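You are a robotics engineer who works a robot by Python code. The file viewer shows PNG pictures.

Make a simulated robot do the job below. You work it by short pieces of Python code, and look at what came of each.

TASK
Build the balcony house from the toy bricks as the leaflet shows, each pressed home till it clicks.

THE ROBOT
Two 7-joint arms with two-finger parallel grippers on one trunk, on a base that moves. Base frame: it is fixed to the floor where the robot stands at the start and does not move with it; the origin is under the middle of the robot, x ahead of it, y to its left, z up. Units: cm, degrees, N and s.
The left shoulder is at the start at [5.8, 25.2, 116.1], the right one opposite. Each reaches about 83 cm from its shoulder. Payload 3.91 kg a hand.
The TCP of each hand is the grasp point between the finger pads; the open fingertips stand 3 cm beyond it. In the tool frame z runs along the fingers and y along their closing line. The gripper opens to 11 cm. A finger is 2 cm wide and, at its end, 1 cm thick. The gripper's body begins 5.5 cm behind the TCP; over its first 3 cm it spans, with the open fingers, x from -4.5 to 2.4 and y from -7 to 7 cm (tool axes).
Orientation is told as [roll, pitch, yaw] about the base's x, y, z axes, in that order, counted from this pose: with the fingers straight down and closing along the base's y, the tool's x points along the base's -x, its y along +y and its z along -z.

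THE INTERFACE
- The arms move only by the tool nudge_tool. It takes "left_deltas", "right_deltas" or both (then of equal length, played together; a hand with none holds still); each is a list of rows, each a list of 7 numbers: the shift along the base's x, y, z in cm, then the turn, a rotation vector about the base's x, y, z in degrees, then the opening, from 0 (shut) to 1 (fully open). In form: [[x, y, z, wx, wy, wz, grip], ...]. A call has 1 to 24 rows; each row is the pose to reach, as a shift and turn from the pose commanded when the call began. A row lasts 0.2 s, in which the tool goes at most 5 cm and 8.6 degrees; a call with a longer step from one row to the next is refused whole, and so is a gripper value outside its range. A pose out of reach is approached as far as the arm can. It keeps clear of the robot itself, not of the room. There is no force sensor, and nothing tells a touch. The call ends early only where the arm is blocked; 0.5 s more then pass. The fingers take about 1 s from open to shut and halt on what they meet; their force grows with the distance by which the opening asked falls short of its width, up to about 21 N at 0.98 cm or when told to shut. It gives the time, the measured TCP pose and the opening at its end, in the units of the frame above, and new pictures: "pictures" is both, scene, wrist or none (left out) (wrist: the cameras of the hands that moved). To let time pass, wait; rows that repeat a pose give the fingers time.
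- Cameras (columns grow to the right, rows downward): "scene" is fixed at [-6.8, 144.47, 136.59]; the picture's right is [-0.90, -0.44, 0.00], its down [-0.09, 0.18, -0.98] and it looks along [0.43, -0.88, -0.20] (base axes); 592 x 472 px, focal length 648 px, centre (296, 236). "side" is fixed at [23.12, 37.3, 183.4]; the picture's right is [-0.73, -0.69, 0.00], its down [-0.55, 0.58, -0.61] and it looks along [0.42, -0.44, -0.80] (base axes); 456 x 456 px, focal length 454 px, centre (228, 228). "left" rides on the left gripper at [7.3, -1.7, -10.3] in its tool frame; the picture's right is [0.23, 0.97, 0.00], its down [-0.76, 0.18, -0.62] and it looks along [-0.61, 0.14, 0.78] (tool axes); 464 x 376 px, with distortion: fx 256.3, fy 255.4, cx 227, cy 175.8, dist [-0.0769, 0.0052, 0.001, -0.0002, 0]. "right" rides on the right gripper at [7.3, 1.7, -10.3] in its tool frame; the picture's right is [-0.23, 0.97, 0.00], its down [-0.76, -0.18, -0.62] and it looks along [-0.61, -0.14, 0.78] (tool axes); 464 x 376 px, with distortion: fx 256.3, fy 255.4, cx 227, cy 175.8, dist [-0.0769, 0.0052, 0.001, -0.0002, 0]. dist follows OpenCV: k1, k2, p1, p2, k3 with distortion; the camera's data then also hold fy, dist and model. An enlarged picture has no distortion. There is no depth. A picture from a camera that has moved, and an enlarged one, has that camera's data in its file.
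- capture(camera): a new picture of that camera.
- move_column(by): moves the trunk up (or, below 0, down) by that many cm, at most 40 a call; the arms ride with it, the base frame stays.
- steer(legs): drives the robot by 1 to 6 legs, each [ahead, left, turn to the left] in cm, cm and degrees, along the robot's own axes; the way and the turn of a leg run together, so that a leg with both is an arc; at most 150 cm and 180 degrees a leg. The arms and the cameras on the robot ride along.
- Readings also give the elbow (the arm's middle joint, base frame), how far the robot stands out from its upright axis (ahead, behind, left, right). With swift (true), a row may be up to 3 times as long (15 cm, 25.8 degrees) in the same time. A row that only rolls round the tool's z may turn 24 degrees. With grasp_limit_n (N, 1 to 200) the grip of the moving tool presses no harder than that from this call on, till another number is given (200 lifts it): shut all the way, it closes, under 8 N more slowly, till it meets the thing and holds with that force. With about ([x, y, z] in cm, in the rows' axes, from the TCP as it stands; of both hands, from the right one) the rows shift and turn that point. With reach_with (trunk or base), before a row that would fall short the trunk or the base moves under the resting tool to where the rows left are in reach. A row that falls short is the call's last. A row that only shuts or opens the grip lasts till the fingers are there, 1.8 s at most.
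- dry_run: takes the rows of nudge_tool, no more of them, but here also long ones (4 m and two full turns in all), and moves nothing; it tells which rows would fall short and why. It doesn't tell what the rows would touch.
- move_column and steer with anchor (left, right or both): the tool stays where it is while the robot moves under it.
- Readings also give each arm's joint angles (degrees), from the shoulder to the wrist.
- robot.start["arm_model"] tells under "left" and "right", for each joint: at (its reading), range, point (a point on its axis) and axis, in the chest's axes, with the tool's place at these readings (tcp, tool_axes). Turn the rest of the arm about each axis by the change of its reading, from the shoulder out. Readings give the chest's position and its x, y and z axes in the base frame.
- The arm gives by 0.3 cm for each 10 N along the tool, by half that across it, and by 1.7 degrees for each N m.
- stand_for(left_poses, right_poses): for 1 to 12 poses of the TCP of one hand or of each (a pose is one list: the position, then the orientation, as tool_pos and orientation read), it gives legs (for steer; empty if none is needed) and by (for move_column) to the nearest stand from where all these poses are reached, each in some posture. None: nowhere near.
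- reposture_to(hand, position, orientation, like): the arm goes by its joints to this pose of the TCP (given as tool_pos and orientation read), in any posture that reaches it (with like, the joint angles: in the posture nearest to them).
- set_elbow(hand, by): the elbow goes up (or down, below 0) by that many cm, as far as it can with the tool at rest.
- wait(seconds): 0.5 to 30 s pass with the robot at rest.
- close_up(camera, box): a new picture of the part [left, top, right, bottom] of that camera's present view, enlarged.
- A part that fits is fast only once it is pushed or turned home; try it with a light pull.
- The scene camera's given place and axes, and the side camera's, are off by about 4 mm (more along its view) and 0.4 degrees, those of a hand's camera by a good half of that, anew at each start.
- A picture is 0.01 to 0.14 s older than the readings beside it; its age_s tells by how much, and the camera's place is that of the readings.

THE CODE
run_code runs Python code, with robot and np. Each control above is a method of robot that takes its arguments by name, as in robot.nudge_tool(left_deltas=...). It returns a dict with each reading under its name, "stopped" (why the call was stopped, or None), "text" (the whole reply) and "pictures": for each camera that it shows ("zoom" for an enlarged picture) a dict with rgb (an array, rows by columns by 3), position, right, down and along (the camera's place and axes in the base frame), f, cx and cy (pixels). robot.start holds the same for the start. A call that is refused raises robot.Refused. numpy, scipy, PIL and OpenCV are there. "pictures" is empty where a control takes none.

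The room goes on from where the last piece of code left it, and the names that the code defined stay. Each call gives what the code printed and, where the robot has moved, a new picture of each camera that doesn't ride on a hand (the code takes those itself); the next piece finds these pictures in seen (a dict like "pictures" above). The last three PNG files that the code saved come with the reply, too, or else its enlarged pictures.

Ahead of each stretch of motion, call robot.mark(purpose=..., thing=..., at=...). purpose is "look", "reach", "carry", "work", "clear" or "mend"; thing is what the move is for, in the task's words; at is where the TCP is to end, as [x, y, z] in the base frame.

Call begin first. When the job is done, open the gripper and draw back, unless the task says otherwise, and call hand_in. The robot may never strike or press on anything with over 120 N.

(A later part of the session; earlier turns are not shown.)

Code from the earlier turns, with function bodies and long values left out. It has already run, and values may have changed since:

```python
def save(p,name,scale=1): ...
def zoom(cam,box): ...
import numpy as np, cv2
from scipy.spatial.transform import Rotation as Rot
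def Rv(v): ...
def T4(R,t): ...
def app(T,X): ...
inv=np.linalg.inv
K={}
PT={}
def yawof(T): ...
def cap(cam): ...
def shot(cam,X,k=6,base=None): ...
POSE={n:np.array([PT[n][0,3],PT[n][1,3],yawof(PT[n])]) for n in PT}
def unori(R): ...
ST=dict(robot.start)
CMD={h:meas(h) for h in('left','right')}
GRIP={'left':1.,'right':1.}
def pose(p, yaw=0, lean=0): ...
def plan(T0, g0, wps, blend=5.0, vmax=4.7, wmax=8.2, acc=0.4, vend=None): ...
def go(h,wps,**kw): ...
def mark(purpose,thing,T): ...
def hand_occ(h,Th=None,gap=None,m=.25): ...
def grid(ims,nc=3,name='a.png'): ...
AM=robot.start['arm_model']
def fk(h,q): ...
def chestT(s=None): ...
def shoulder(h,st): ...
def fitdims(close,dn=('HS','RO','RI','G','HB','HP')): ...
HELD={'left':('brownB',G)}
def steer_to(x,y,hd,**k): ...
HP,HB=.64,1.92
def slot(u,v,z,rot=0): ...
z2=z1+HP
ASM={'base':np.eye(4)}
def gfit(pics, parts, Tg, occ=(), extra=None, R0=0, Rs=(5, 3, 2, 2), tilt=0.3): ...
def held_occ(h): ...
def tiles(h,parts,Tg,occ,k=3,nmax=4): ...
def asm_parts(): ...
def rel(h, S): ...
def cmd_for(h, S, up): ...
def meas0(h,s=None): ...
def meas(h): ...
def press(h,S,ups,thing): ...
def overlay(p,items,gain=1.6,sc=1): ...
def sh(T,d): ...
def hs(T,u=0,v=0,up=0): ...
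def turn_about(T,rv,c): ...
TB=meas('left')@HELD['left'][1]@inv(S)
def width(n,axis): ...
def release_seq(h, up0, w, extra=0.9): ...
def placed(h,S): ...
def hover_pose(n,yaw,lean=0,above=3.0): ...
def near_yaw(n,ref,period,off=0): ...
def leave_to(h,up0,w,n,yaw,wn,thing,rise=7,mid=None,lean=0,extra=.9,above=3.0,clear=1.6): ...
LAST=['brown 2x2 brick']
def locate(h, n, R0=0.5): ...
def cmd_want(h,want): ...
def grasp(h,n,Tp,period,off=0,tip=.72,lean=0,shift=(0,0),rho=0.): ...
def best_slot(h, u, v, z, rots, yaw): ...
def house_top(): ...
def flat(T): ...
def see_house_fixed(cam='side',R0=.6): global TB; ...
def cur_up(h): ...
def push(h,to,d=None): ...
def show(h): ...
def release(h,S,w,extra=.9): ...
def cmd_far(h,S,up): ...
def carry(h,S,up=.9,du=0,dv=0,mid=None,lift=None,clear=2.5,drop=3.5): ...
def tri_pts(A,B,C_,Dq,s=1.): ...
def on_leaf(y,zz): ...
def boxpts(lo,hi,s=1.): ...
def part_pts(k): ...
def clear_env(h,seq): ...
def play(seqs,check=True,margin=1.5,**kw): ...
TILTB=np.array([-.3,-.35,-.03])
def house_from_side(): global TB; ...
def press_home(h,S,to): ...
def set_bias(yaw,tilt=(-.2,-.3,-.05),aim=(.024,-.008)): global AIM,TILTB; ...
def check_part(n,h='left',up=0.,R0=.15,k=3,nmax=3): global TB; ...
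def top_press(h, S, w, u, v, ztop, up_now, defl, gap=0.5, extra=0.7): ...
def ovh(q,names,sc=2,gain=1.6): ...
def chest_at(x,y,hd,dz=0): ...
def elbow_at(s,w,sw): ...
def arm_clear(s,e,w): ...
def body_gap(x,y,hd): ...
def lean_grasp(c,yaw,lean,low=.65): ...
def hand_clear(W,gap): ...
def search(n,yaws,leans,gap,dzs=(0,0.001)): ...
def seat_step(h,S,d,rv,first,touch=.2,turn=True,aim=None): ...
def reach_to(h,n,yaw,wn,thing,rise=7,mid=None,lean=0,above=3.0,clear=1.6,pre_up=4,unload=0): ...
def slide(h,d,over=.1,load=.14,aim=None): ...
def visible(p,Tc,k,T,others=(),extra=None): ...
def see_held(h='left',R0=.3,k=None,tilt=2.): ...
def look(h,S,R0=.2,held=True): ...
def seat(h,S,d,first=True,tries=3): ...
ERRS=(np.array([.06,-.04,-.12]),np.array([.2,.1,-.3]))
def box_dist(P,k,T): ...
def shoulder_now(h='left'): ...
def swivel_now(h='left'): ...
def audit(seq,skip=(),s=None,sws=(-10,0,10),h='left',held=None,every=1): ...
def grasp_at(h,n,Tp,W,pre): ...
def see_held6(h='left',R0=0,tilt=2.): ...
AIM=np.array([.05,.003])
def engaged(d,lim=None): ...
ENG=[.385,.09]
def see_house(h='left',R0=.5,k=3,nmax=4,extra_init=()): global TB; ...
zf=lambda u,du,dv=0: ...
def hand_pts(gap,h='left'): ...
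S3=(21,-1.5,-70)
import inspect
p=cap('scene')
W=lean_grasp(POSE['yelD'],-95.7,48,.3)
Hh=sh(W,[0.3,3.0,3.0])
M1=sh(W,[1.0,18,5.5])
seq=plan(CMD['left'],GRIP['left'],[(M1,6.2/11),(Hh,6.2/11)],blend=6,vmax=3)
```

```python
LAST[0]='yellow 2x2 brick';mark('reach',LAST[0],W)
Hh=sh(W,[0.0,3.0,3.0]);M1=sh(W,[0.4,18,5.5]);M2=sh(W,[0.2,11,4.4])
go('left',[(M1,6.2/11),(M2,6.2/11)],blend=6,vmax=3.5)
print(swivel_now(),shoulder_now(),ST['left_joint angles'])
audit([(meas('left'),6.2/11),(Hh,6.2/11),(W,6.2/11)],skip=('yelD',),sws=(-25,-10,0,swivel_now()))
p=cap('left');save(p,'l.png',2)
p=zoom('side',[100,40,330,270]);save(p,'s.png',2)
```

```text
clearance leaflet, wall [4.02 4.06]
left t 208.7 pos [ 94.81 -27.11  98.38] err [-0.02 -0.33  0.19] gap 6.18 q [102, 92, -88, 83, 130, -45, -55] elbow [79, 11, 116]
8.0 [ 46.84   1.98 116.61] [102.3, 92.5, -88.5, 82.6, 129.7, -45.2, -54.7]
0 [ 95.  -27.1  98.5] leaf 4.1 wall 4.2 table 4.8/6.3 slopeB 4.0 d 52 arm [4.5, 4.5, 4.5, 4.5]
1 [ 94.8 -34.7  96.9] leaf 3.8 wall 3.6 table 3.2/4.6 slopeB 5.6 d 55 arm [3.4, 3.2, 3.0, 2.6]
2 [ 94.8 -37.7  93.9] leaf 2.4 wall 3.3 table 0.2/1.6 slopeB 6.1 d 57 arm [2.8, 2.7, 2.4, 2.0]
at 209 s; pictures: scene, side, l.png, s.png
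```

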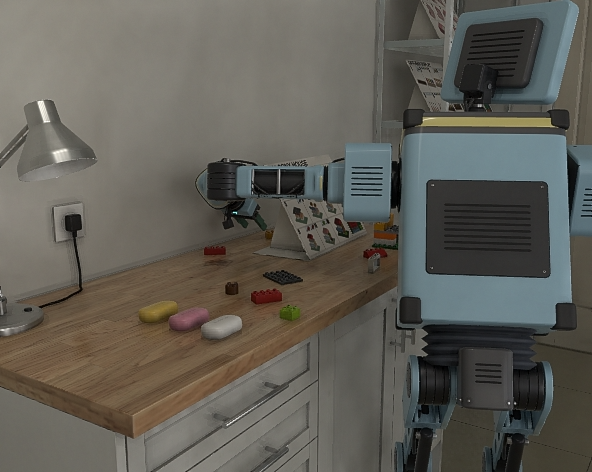

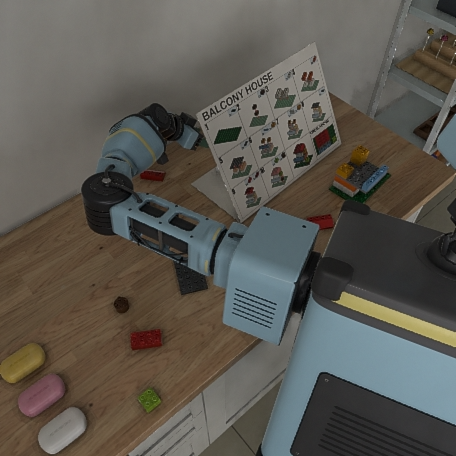

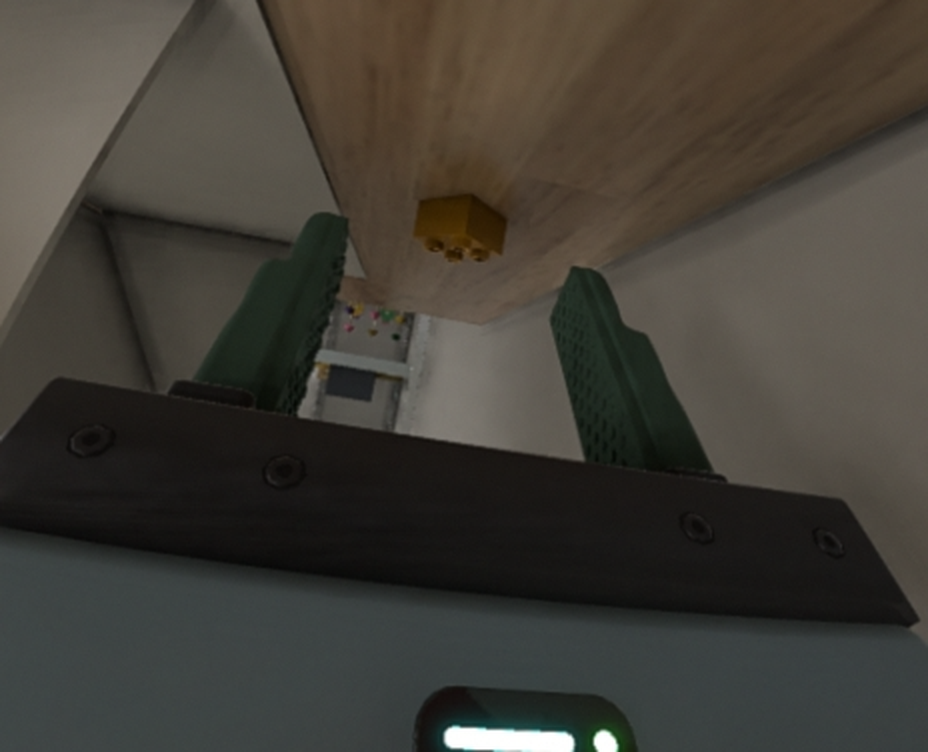

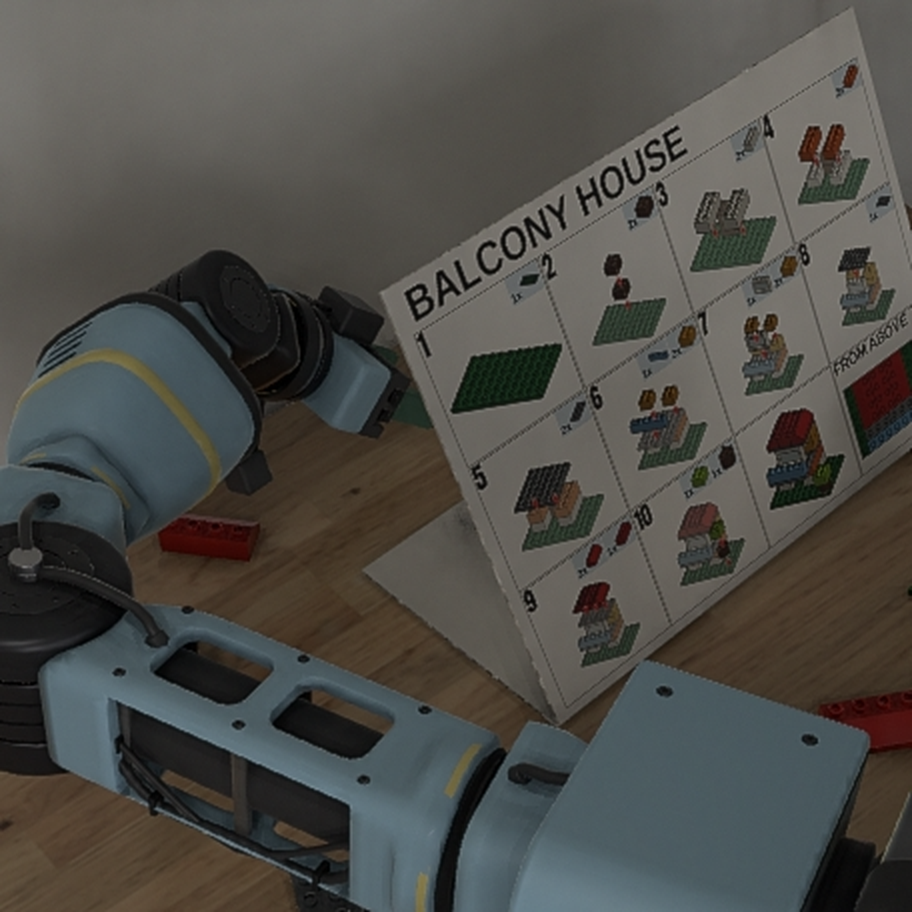

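```python
Tp,inl=locate('left','yelD')
if inl>.7: PT['yelD']=Tp;POSE['yelD']=np.array([Tp[0,3],Tp[1,3],yawof(Tp)])
W=lean_grasp(POSE['yelD'],POSE['yelD'][2]-45,48,.3);print(W[:3,3])
Hh=cmd_want('left',sh(W,[0.2,3.0,2.6]))
mark('reach',LAST[0],W)
go('left',[(Hh,6.2/11)],vmax=2.5,vend=.25)
print(swivel_now())
Tp,inl=locate('left','yelD')
audit([(meas('left'),6.2/11),(W,6.2/11)],skip=('yelD',),sws=(-25,-10,0,swivel_now()))
p=zoom('side',[120,70,250,200]);save(p,'s.png',2)
p=shot('scene',[88,-17,110],4);save(p,'c.png',1.5)
```

```text
yelD inl 0.86 n 258 [94.739, -38.977, 91.091] -50.54 moved [0.06 0.25 0.04] 0.15
[ 94.88 -37.49  93.9 ]
clearance leaflet, wall [3.53 3.38]
left t 210.4 pos [ 95.06 -34.37  96.39] err [-0.08 -0.28  0.18] gap 6.18 q [100, 81, -88, 74, 127, -42, -51] elbow [80, 5, 115]
8.0
yelD inl 0.88 n 258 [94.676, -38.9, 91.125] -50.41 moved [-0.06  0.08  0.03] 0.13
0 [ 95.  -34.4  96.5] leaf 3.6 wall 3.5 table 2.8/4.2 slopeB 5.0 d 55 arm [3.7, 3.6, 3.3, 3.0]
1 [ 94.9 -37.5  93.9] leaf 2.5 wall 3.3 table 0.2/1.6 slopeB 5.9 d 56 arm [3.0, 2.8, 2.5, 2.1]
at 210 s; pictures: scene, side, a.png, s.png, c.png
```

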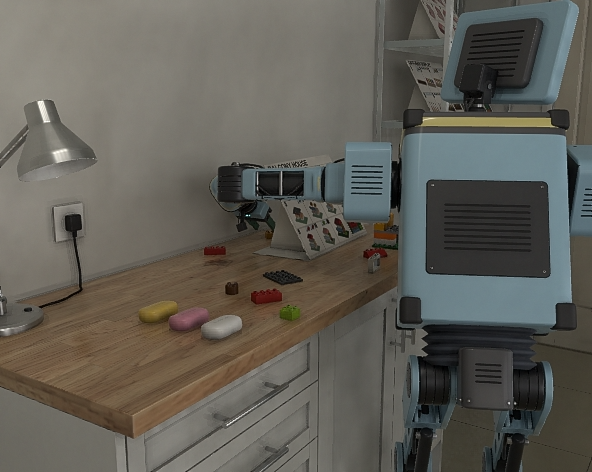

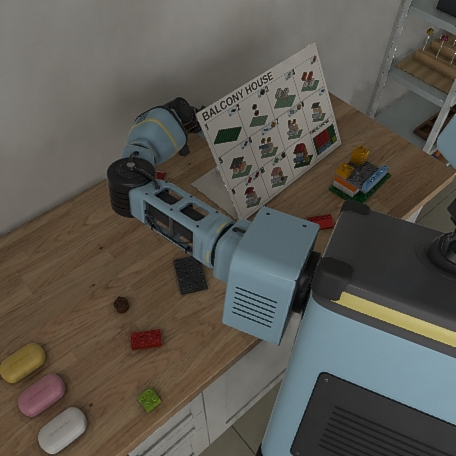

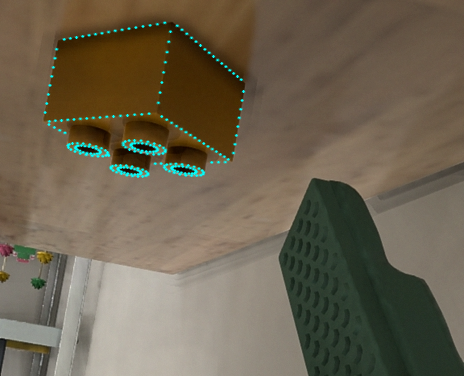

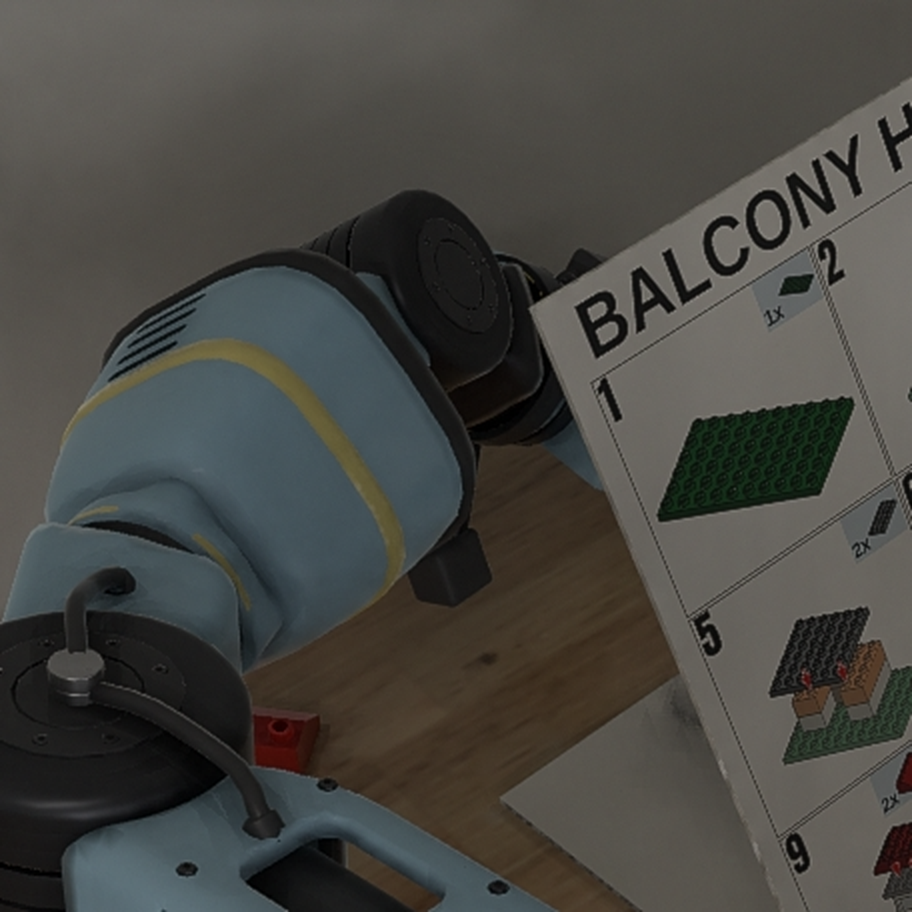

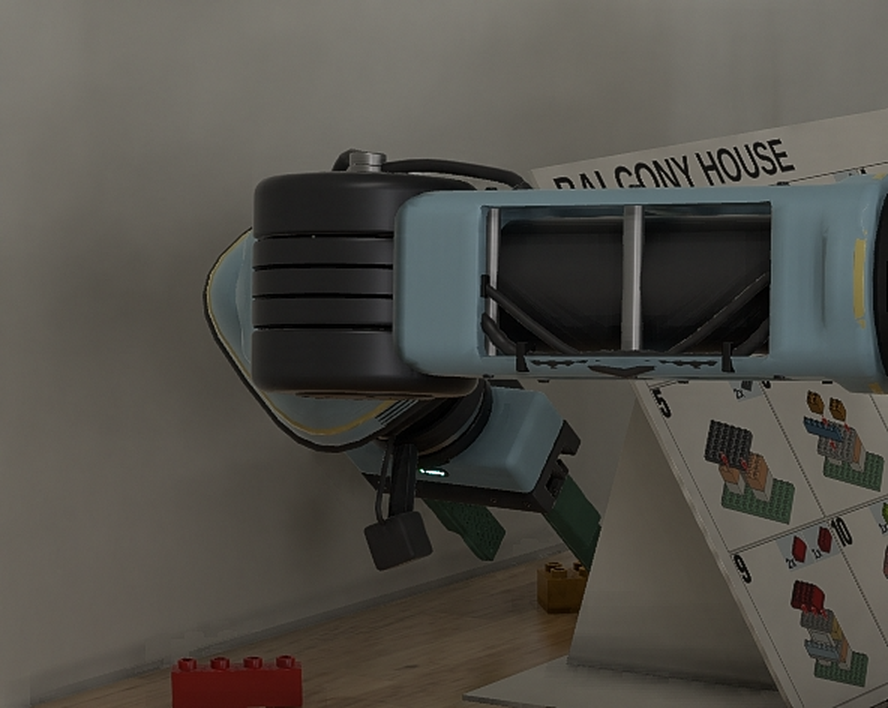

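```python
PT['yelD']=Tp;POSE['yelD']=np.array([Tp[0,3],Tp[1,3],yawof(Tp)])
W=lean_grasp(POSE['yelD'],POSE['yelD'][2]-45,48,.35)
W=sh(W,[0,0,0.04])
ims=grasp_at('left','yelD',Tp,W,[0,1.2,0.9])
ims+=see_held6('left')
grid(ims)
print(ST['left_finger_gap'],swivel_now())
p=shot('scene',[90,-30,98],5);save(p,'c.png',1.5)
```

```text
clearance leaflet, wall [2.39 3.2 ]
left t 212.6 pos [ 94.77 -37.28  93.94] err [ 0.01 -0.18  0.16] gap 4.36 q [100, 75, -90, 69, 130, -39, -54] elbow [80, 2, 114]
held yelD inl 0.86 n 239 [1.071, 0.019, 3.05] slip [ 0.03  0.03 -0.05] [-0.34 -0.02 -0.08]
held6 yelD inl 0.77 n 214 [1.083, 0.018, 3.024] slip [ 0.01 -0.   -0.03] [0.03 0.07 0.03]
4.36 9.0
at 213 s; pictures: scene, side, a.png, c.png
```

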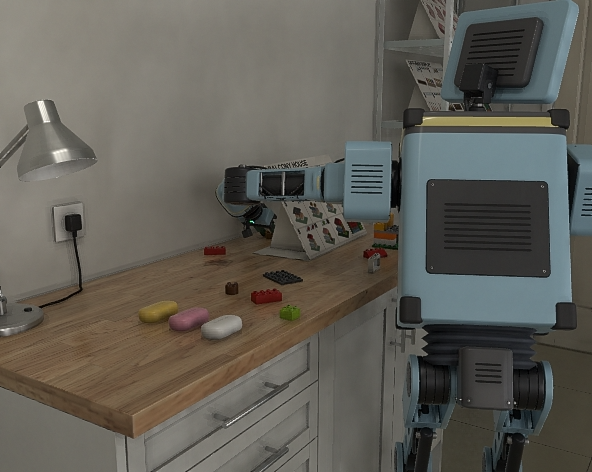

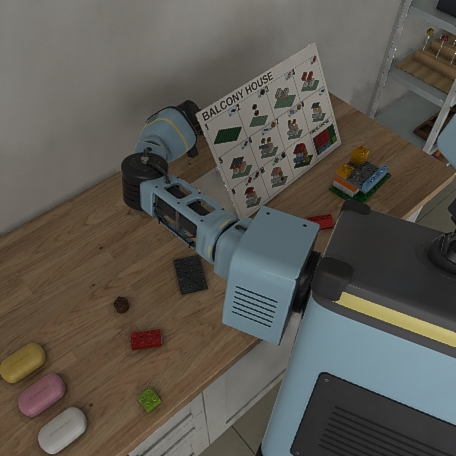

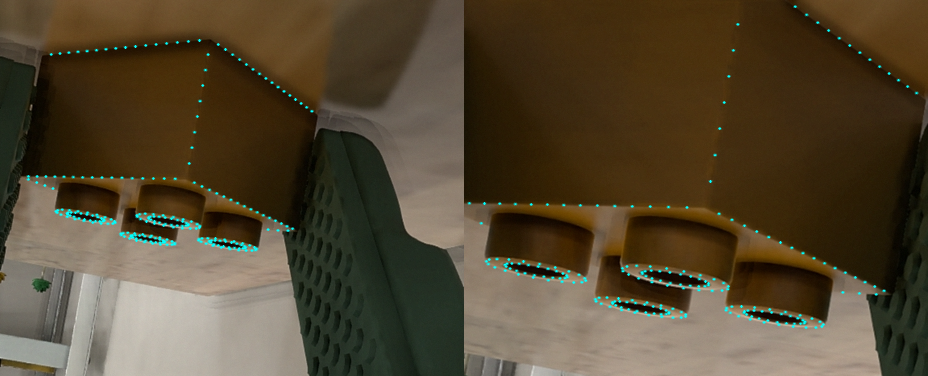

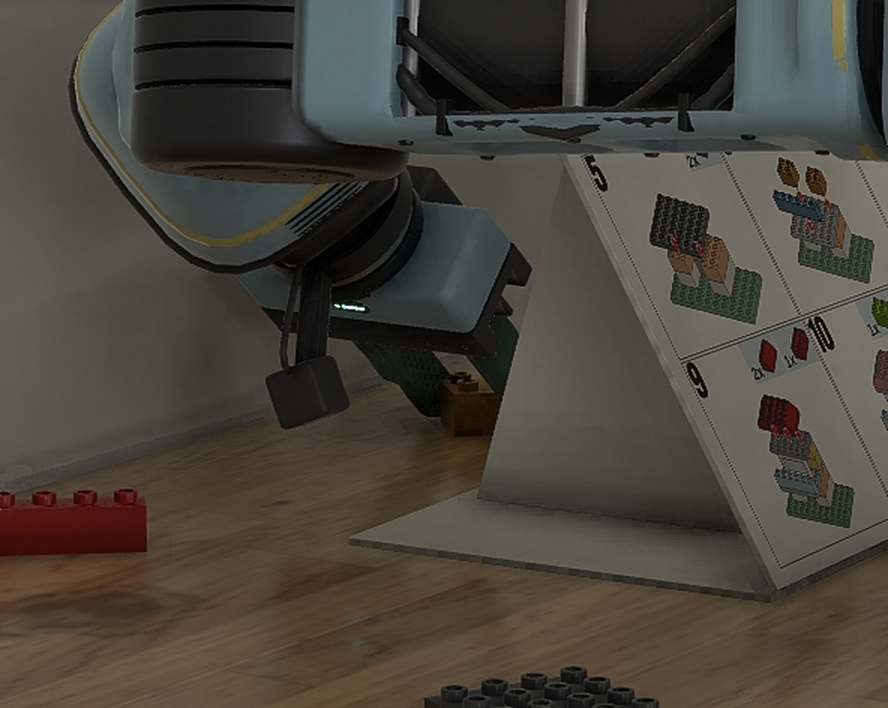

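```python
for st in [(11.4,-9.6,-40),(10.5,-9.0,-40),(19.4,-18.6,-40),(18,-18.6,-40)]:
    s=app(chest_at(*st),AM['left']['point'][1]);print(st,round(body_gap(*st),1),s.round(1))
C=CMD['left']
wps=[(sh(C,[0.1,0.6,1.6]),0),(sh(C,[0.3,7,4.0]),0),(sh(C,[0.2,19,6.0]),0),(pose([88,-6,103],-92,48),0)]
seq=plan(C,0,wps,blend=5,vmax=4)
audit(seq,held=4.4,sws=(0,9,20))
S4a=(11.0,-9.4,-40);s4=app(chest_at(*S4a),AM['left']['point'][1])
S=best_slot('left',2,5,z2+HB,(0,90,180,270),-45.35)
Wp=TB@T4(np.eye(3),[0,0,.9])@S@inv(HELD['left'][1]);print(Wp[:3,3],unori(Wp[:3,:3]))
wps2=[(pose([67,-10,105],-72,48),0),(pose([59,-32,106],-50,48),0),(sh(Wp,[0,0,3]),0),(Wp,0)]
seq2=plan(seq[-1][0],0,wps2,blend=8)
audit(seq2,held=4.4,s=s4,sws=(0,10,25,40))
```

```text
(11.4, -9.6, -40) 13.0 [ 32.2   5.8 116.2]
(10.5, -9.0, -40) 13.9 [ 31.3   6.4 116.2]
(19.4, -18.6, -40) 4.1 [ 40.2  -3.2 116.2]
(18, -18.6, -40) 5.5 [ 38.8  -3.2 116.2]
0 [ 94.9 -36.8  94.6] leaf 3.5 wall 3.3 table 0.9/2.3 slopeB 5.5 d 56 arm [2.6, 2.2, 1.5]
1 [ 95.  -34.8  96. ] leaf 3.9 wall 3.4 table 2.3/3.7 slopeB 4.9 d 55 arm [3.2, 2.9, 2.3]
2 [ 95.1 -31.2  97.3] leaf 4.2 wall 3.7 table 3.6/5.0 slopeB 3.5 d 54 arm [4.2, 4.2, 3.9]
3 [ 95.2 -27.3  98.2] leaf 5.0 wall 4.1 table 4.5/6.0 slopeB 3.6 d 52 arm [4.6, 4.6, 4.6]
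4 [ 95.1 -23.4  98.9] leaf 5.4 wall 4.5 table 5.2/6.7 slopeB 4.8 d 51 arm [5.0, 5.0, 5.0]
5 [ 94.8 -19.5  99.6] leaf 6.3 wall 5.3 table 5.9/7.4 slopeB 6.4 d 50 arm [5.8, 5.8, 5.8]
6 [ 93.6 -15.8 100.5] leaf 6.7 wall 6.9 table 6.8/8.2 slopeB 4.8 d 48 arm [7.6, 7.6, 7.6]
7 [ 91.7 -12.3 101.3] leaf 8.4 wall 9.2 table 7.6/9.1 slopeB 5.4 d 46 arm [10.0, 10.0, 10.0]
8 [ 89.8  -9.1 102.2] leaf 10.8 wall 11.5 table 8.5/9.9 slopeB 7.0 d 44 arm [12.5, 12.5, 12.5]
9 [ 88.5  -6.9 102.8] leaf 11.1 wall 13.0 table 9.1/10.5 slopeB 8.9 d 43 arm [14.1, 14.1, 14.1]
10 [ 88.  -6. 103.] leaf 11.3 wall 13.6 table 9.3/10.7 slopeB 9.8 d 42 arm [14.8, 14.8, 14.8]
[ 57.81 -43.68 101.84] [ -0.14 -47.83 -45.49]
0 [ 86.9  -6.2 103.1] leaf 10.4 wall 14.8 table 9.4/10.9 slopeB 10.3 d 55 arm [15.3, 16.1, 16.1, 16.1]
1 [ 84.   -6.8 103.4] leaf 8.4 wall 17.7 table 9.7/11.1 slopeB 12.0 d 52 arm [15.4, 16.5, 16.8, 16.8]
2 [ 79.8  -7.6 103.8] leaf 6.3 wall 22.1 table 10.1/11.5 black 10.8 d 47 arm [15.6, 16.8, 16.8, 16.8]
3 [ 75.3  -8.4 104.2] leaf 6.0 wall 26.7 table 10.5/12.0 black 10.9 d 41 arm [15.9, 16.8, 16.8, 16.8]
4 [ 71.   -9.7 104.6] leaf 5.6 wall 31.1 table 10.9/12.4 black 11.3 d 36 arm [16.1, 16.8, 16.8, 16.8]
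5 [ 67.4 -12.4 105. ] leaf 5.8 wall 34.8 table 11.3/12.7 black 11.8 d 31 arm [16.3, 16.8, 16.8, 16.8]
6 [ 64.9 -16.1 105.3] leaf 7.0 wall 36.9 table 11.6/13.0 window 12.6 d 29 arm [16.5, 16.8, 16.8, 16.8]
7 [ 63.2 -20.3 105.5] leaf 8.3 wall 38.0 table 11.8/13.2 window 9.7 d 28 arm [16.6, 16.8, 16.8, 16.8]
8 [ 61.7 -24.6 105.7] leaf 9.6 wall 39.1 table 12.0/13.4 window 9.2 d 29 arm [16.8, 16.8, 16.8, 16.8]
9 [ 60.3 -28.9 105.8] leaf 10.8 wall 40.0 table 12.1/13.5 window 9.3 d 31 arm [16.8, 16.8, 16.8, 16.8]
10 [ 59.1 -33.3 105.7] leaf 11.5 wall 40.7 table 12.0/13.5 yelB 8.1 d 34 arm [16.7, 16.8, 16.8, 16.8]
11 [ 58.4 -37.8 105.4] leaf 11.8 wall 41.0 table 11.7/13.2 yelB 4.8 d 37 arm [16.6, 16.8, 16.8, 16.8]
12 [ 58.  -41.9 104.6] leaf 11.6 wall 41.0 table 10.9/12.4 yelB 3.4 d 41 arm [14.7, 16.8, 16.8, 16.8]
13 [ 57.8 -43.7 102.8] leaf 10.8 wall 41.0 table 9.1/10.6 yelB 1.6 d 43 arm [13.9, 15.9, 16.7, 16.7]
14 [ 57.8 -43.7 101.8] leaf 10.4 wall 41.0 table 8.1/9.6 yelB 0.7 d 43 arm [13.6, 15.4, 15.7, 15.7]
at 213 s; pictures: none, as the robot has not moved
```

```python
mark('carry',LAST[0],Wp)
play({'left':seq})
steer_to(*S4a,anchor='left')
print(shoulder_now(),swivel_now(),ST['left_finger_gap'])
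ims=see_held('left');ims+=see_held6('left');grid(ims)
house_from_side();print(TB[:3,3],yawof(TB))
```

```text
clearance leaflet, wall [3.53 3.19]
left t 215.3 pos [ 87.97  -6.13 103.01] err [-0.   -0.27  0.18] gap 4.36 q [105, 130, -89, 109, 134, -52, -60] elbow [66, 29, 120]
base [10.86, -9.05, -40.4] [61.2, 28.0, 69.9, 64.9]
left t 219.9 pos [ 88.04  -6.57 103.08] err [-0.   -0.27  0.18] gap 4.36 q [104, 73, -78, 65, 130, -69, -68] elbow [61, 22, 115]
right t 219.9 pos [ 10.82 -63.26 110.09] err [ 0.03  0.14 -0.08] gap 11.01 q [125, 84, -78, 124, -76, 108, -138] elbow [-18, -61, 119]
[ 31.23   6.16 117.  ] -4.0 4.36
held yelD inl 0.85 n 239 [1.065, 0.018, 3.064] slip [-0.02  0.    0.04] [-0.16 -0.03 -0.15]
held6 yelD inl 0.69 n 215 [1.081, 0.017, 3.032] slip [ 0.02 -0.   -0.03] [-0.21  0.01 -0.1 ]
side house inl 0.93 [ 55.59 -49.79  91.05] -90.26 vs [ 55.64 -49.52  91.11] -90.38
[ 55.65 -49.72  91.11] -90.33762094537383
at 220 s; pictures: scene, side, a.png
```

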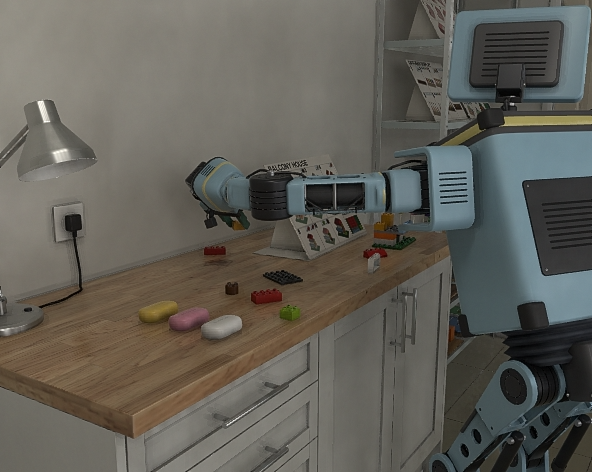

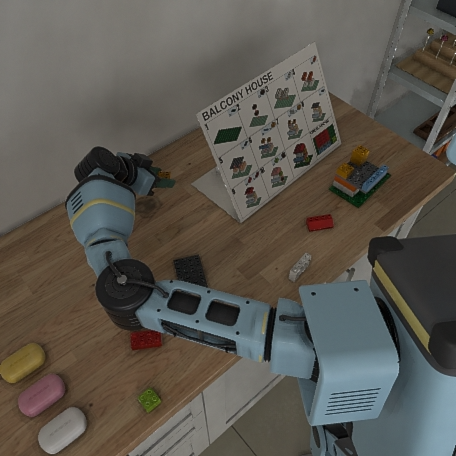

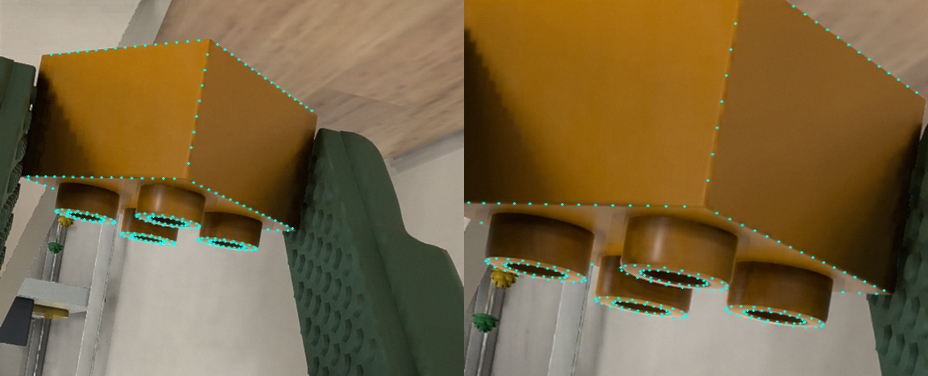

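```python
print(AIM,TILTB,ENG,ERRS)
S=best_slot('left',2,5,z2+HB,(0,90,180,270),-45.35)
Wp=TB@T4(np.eye(3),[0,0,1.0])@S@inv(HELD['left'][1])
Th=T4(Rv(-ERRS[1])@Wp[:3,:3],Wp[:3,3]-ERRS[0])
print(meas('left')[:3,3]-CMD['left'][:3,3],Th[:3,3])
wps2=[(pose([67,-10,105],-72,48),0),(pose([59,-32,106],-50,48),0),(sh(Th,[0,0,3]),0),(Th,0)]
seq2=plan(CMD['left'],0,wps2,blend=8,vend=.2)
mark('carry',LAST[0],sh(Th,[0,0,-1]))
play({'left':seq2+[seq2[-1]]})
i1=see_held6('left');i2=see_house('left',R0=.4);d=rel('left',S);grid(i1+i2)
```

```text
[0.05 0.  ] [0. 0. 0.] [0.385, 0.09] (array([ 0.06, -0.04, -0.12]), array([ 0.2,  0.1, -0.3]))
[-0.   -0.27  0.18] [ 57.75 -43.81 102.1 ]
clearance leaflet, wall [ 4.6  14.74]
left t 223.4 pos [ 57.71 -43.97 102.34] err [ 0.28 -0.23  0.25] gap 4.36 q [105, 23, -84, 106, 37, -83, 77] elbow [62, -6, 113]
held6 yelD inl 0.76 n 213 [1.142, 0.016, 2.995] slip [ 0.06 -0.   -0.04] [0.19 0.22 0.12]
house inl 0.91 n 1621 [55.719, -49.505, 91.091] [  0.02   0.13 -90.43] moved [ 0.07  0.21 -0.02]
off slot: u,v,up [0.343, 0.103, 1.366] turn [-0.04 -0.13 -0.38]
at 223 s; pictures: scene, side, a.png
```

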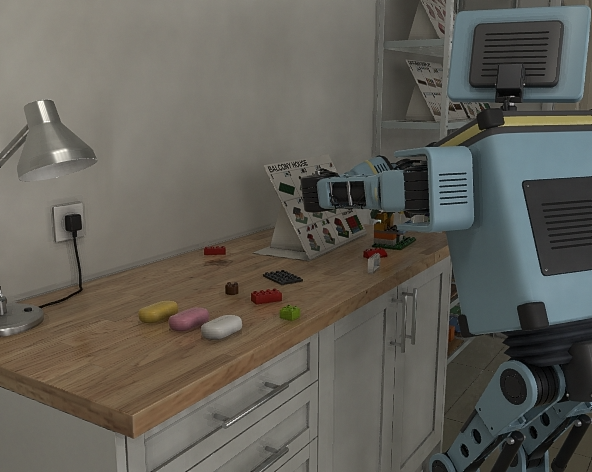

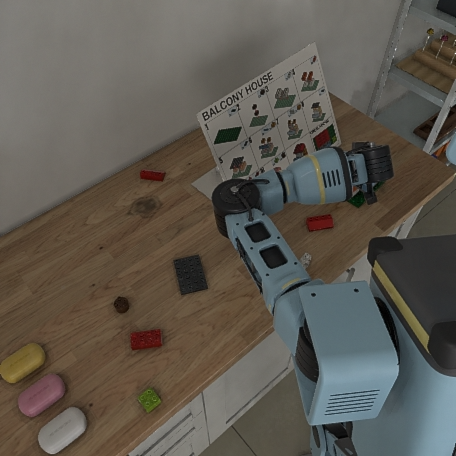

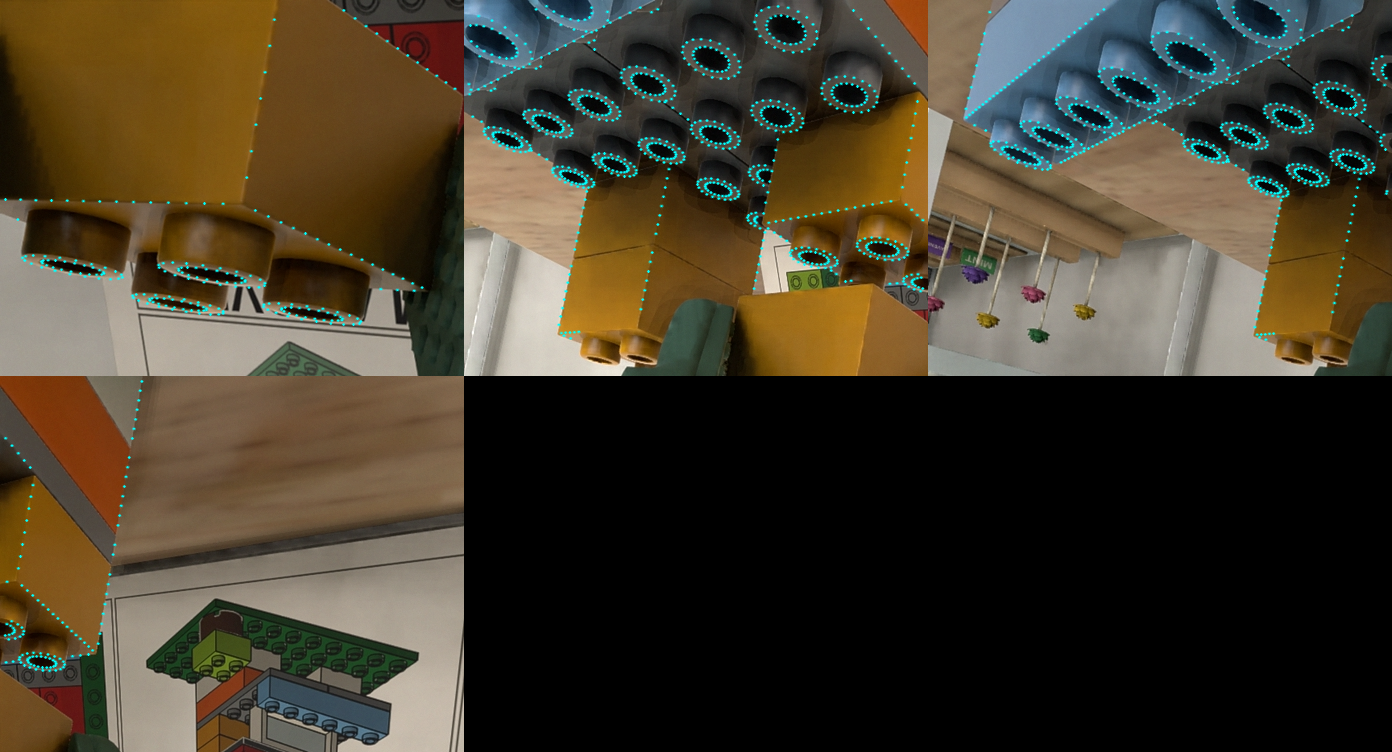

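```python
h='left';n,G=HELD[h];Th=meas(h);parts=[(K[n],np.eye(4))]
def multi(T,kind,offs,k): 
    b=cap('left');return [shot('left',app(T,o),k,b) for o in offs]
res=[]
for k,offs in((3.6,[[0,0,1.1]]),(4.5,[[0,0,1.1]]),(6,[[0,0,2.0],[0,0,.4]]),(6,[[1.1,1.1,1.],[-1.1,-1.1,1.],[1.1,-1.1,1.],[-1.1,1.1,1.]])):
    pics=multi(Th@G,K[n],offs,k)
    for tl in(2.,):
        T,inl,ims,c=gfit(pics,parts,Th@G,[],hand_occ(h,m=.12),R0=0,tilt=tl)
        G2=inv(Th)@T;Tr=inv(TB)@T;print(k,len(offs),'inl %.2f %d'%(inl,c),G2[:3,3].round(3),(Tr[:3,3]-S[:3,3]).round(3),Rot.from_matrix(Tr[:3,:3]@S[:3,:3].T).as_rotvec(degrees=True));res+=ims[:2]
print({m:ASM[m][:3,3].round(1).tolist() for m in('yelA','yelB')})
m='yelA' if ASM['yelA'][0,3]<0 else 'yelB'
for k in(3.6,6):
    pics=multi(TB@ASM[m],K[m],[[0,0,1.6]] if k<5 else [[0,0,2.],[0,0,.6]],k)
    T,inl,ims,c=gfit(pics,parts,TB@ASM[m],held_occ(h),hand_occ(h,m=.12),R0=0,tilt=2.)
    Tr=inv(TB)@T;print('lower',k,'inl %.2f %d'%(inl,c),(Tr[:3,3]-ASM[m][:3,3]).round(3),Rot.from_matrix(Tr[:3,:3]@ASM[m][:3,:3].T).as_rotvec(degrees=True));res+=ims
grid(res)
```

```text
3.6 1 inl 0.88 239 [1.14 0.02 3.02] [0.35 0.12 1.36] [-0.06 -0.08 -0.39]
4.5 1 inl 0.85 239 [1.14 0.02 3.01] [0.35 0.11 1.36] [-0.06 -0.12 -0.39]
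6 2 inl 0.78 343 [1.14 0.02 3.  ] [0.35 0.11 1.36] [-0.   -0.14 -0.32]
6 4 inl 0.75 710 [1.14 0.02 3.  ] [0.35 0.11 1.36] [-0.05 -0.14 -0.39]
{'yelA': [1.6, 3.2, 5.1], 'yelB': [-4.8, 3.2, 5.1]}
lower 3.6 inl 0.84 221 [ 0.04  0.04 -0.01] [ 0.01 -0.23  0.02]
lower 6 inl 0.69 354 [ 0.05  0.05 -0.02] [-0.03 -0.17 -0.04]
at 223 s; pictures: a.png
```

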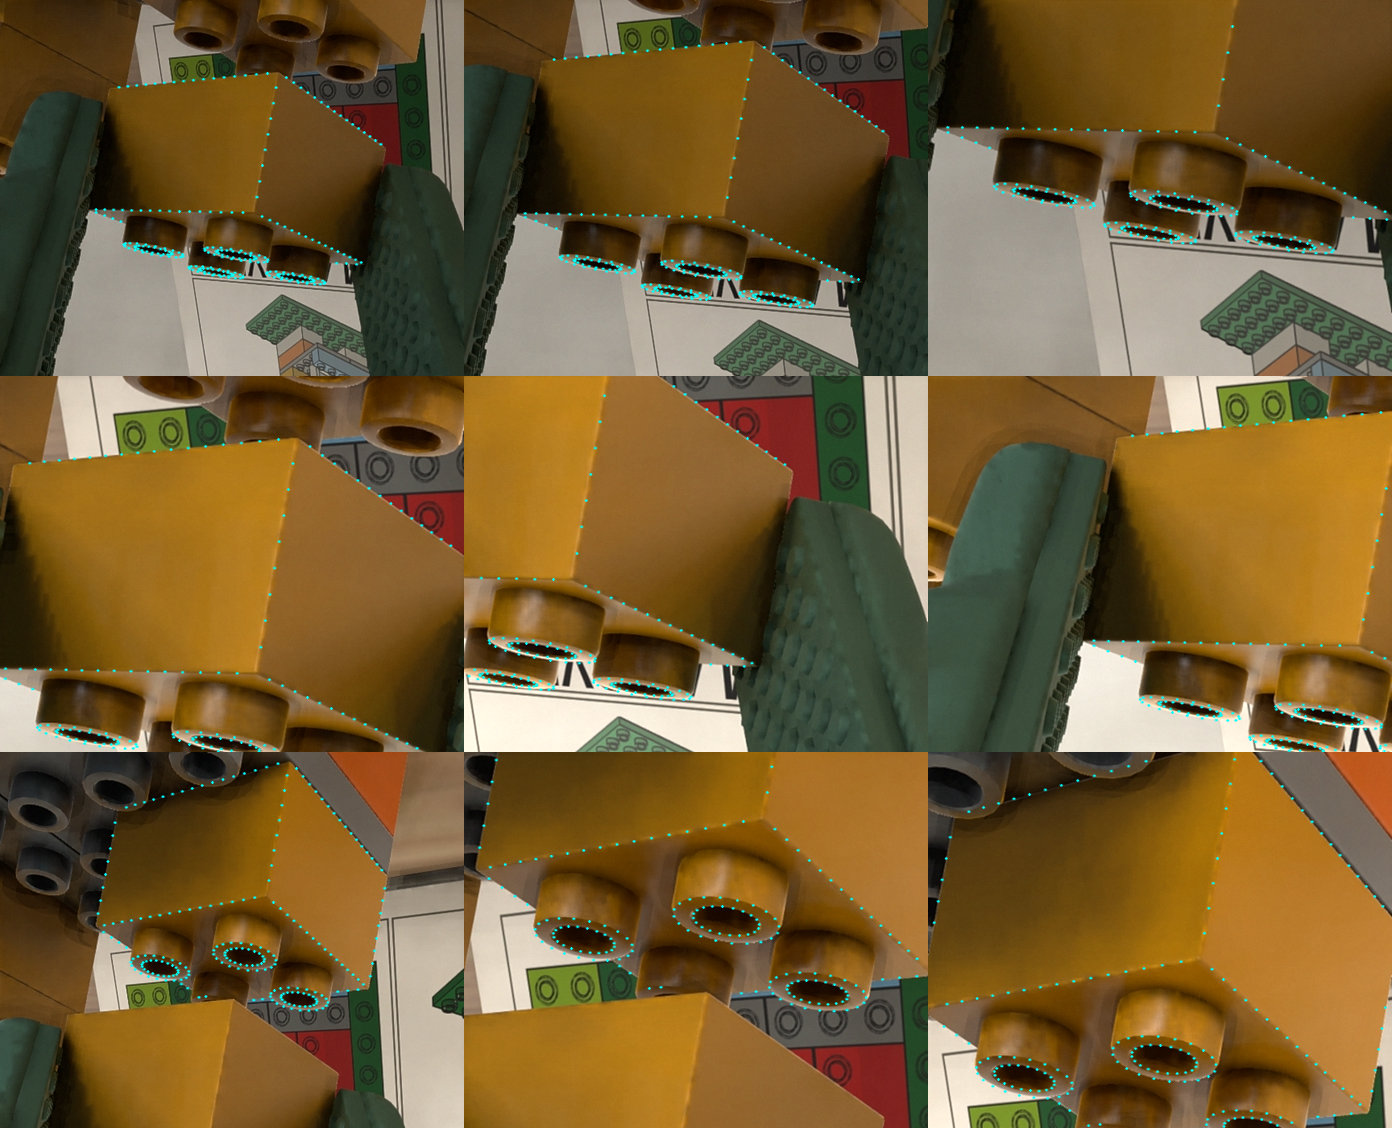

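```python
AIM=np.array([.03,.03]);TILTB=np.array([0.,-.15,0.]);ENG=[.385,.09]
seat_step('left',S,*d,True)
i1=see_held6('left');i2=see_house('left',R0=.2);d=rel('left',S);grid(i1+i2)
p=shot('scene',app(TB@S,[0,0,0]),6);save(p,'c.png',2)
```

```text
left t 224.6 pos [ 57.54 -43.66 101.24] err [ 0.21 -0.32  0.42] gap 4.36 q [105, 23, -85, 106, 35, -83, 79] elbow [62, -6, 112]
held6 yelD inl 0.71 n 213 [1.144, 0.016, 2.993] slip [ 0.  0. -0.] [ 0.01 -0.01  0.01]
house inl 0.88 n 1852 [55.661, -49.601, 91.13] [  0.01   0.2  -90.36] moved [-0.06 -0.1   0.04]
off slot: u,v,up [0.035, 0.049, 0.326] turn [ 0.18 -0.3   0.08]
at 225 s; pictures: scene, side, a.png, c.png
```

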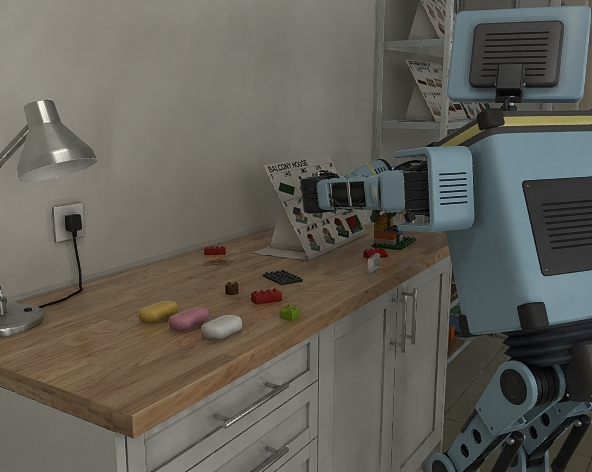

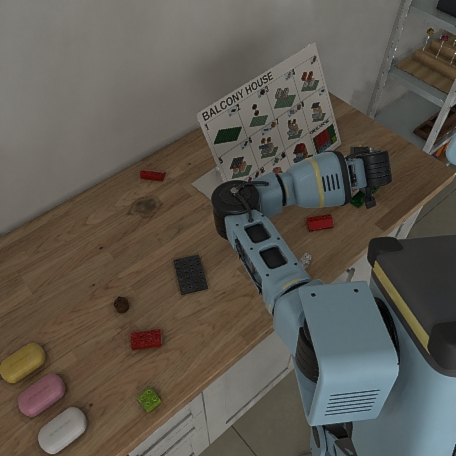

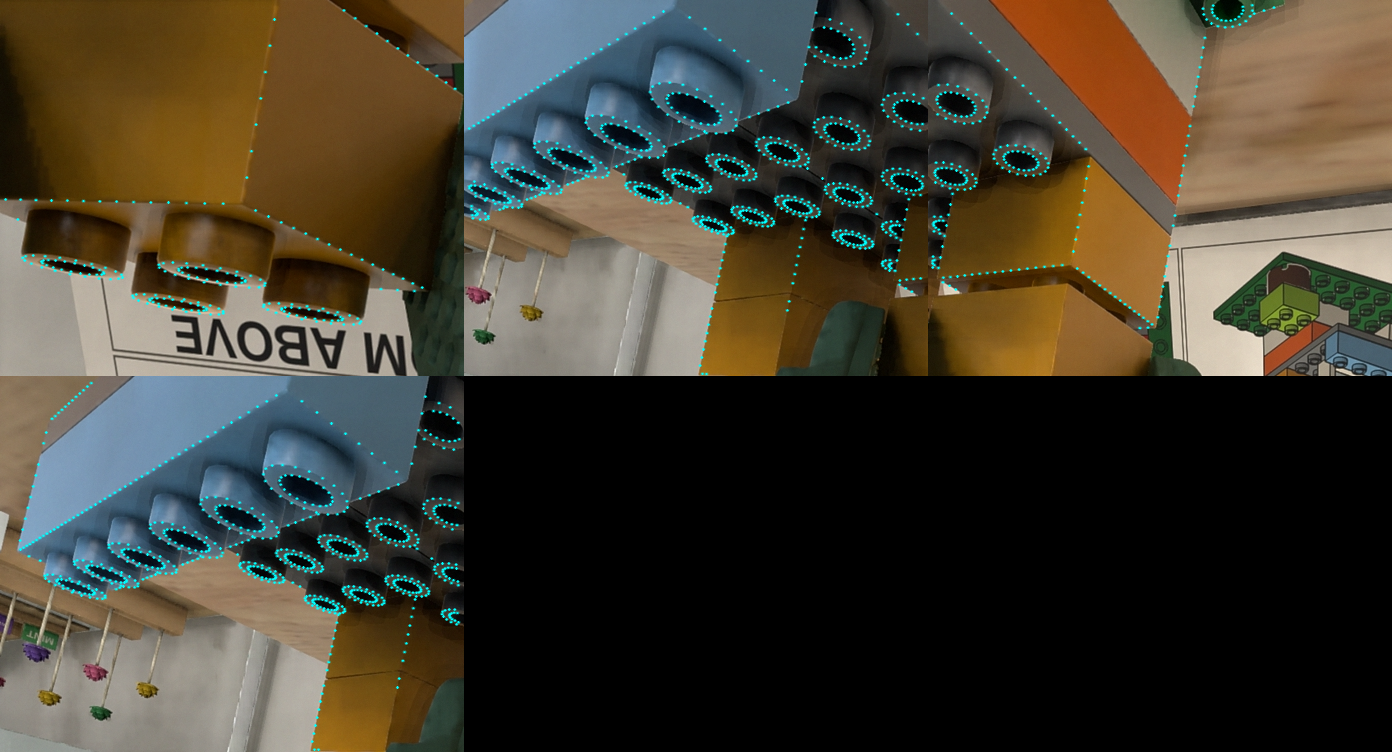

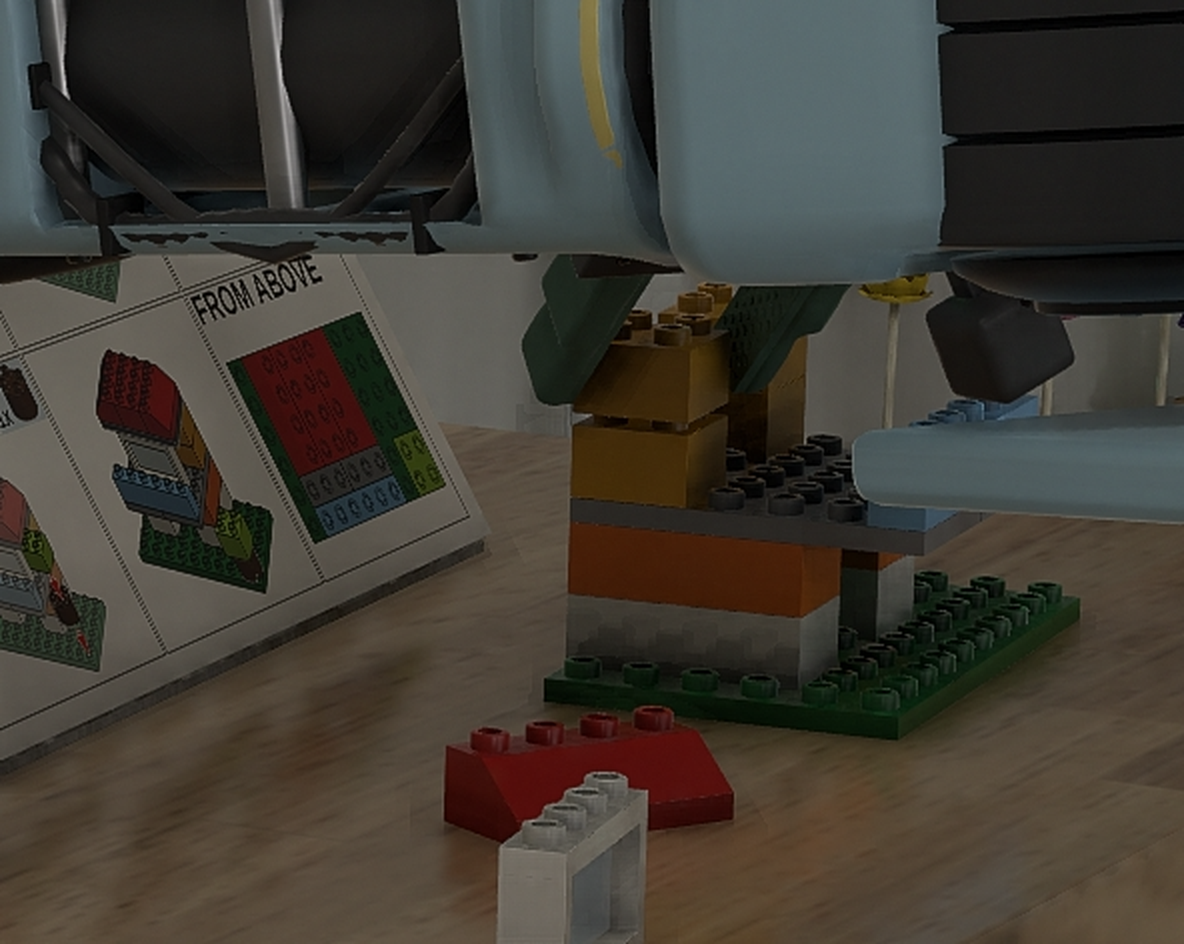

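```python
d=press_home('left',S,-.75)
p=shot('scene',app(TB@S,[0,0,0]),6);save(p,'c.png',2)
p=shot('left',app(TB@S,[0,0,0]),3);save(p,'l.png',2)
```

```text
left t 225.6 pos [ 57.57 -43.67 100.91] err [ 0.12 -0.16  0.96] gap 4.36 q [104, 24, -85, 107, 34, -83, 80] elbow [62, -6, 112]
held yelD inl 0.82 n 239 [1.118, 0.019, 3.035] slip [-0.03  0.    0.04] [0.26 0.41 0.17]
house inl 0.89 n 1773 [55.615, -49.529, 91.06] [  0.09  -0.04 -90.28] moved [-0.05  0.07 -0.07]
off slot: u,v,up [0.057, 0.085, 0.018] turn [ 0.29 -0.54 -0.25]
at 226 s; pictures: scene, side, a.png, c.png, l.png
```

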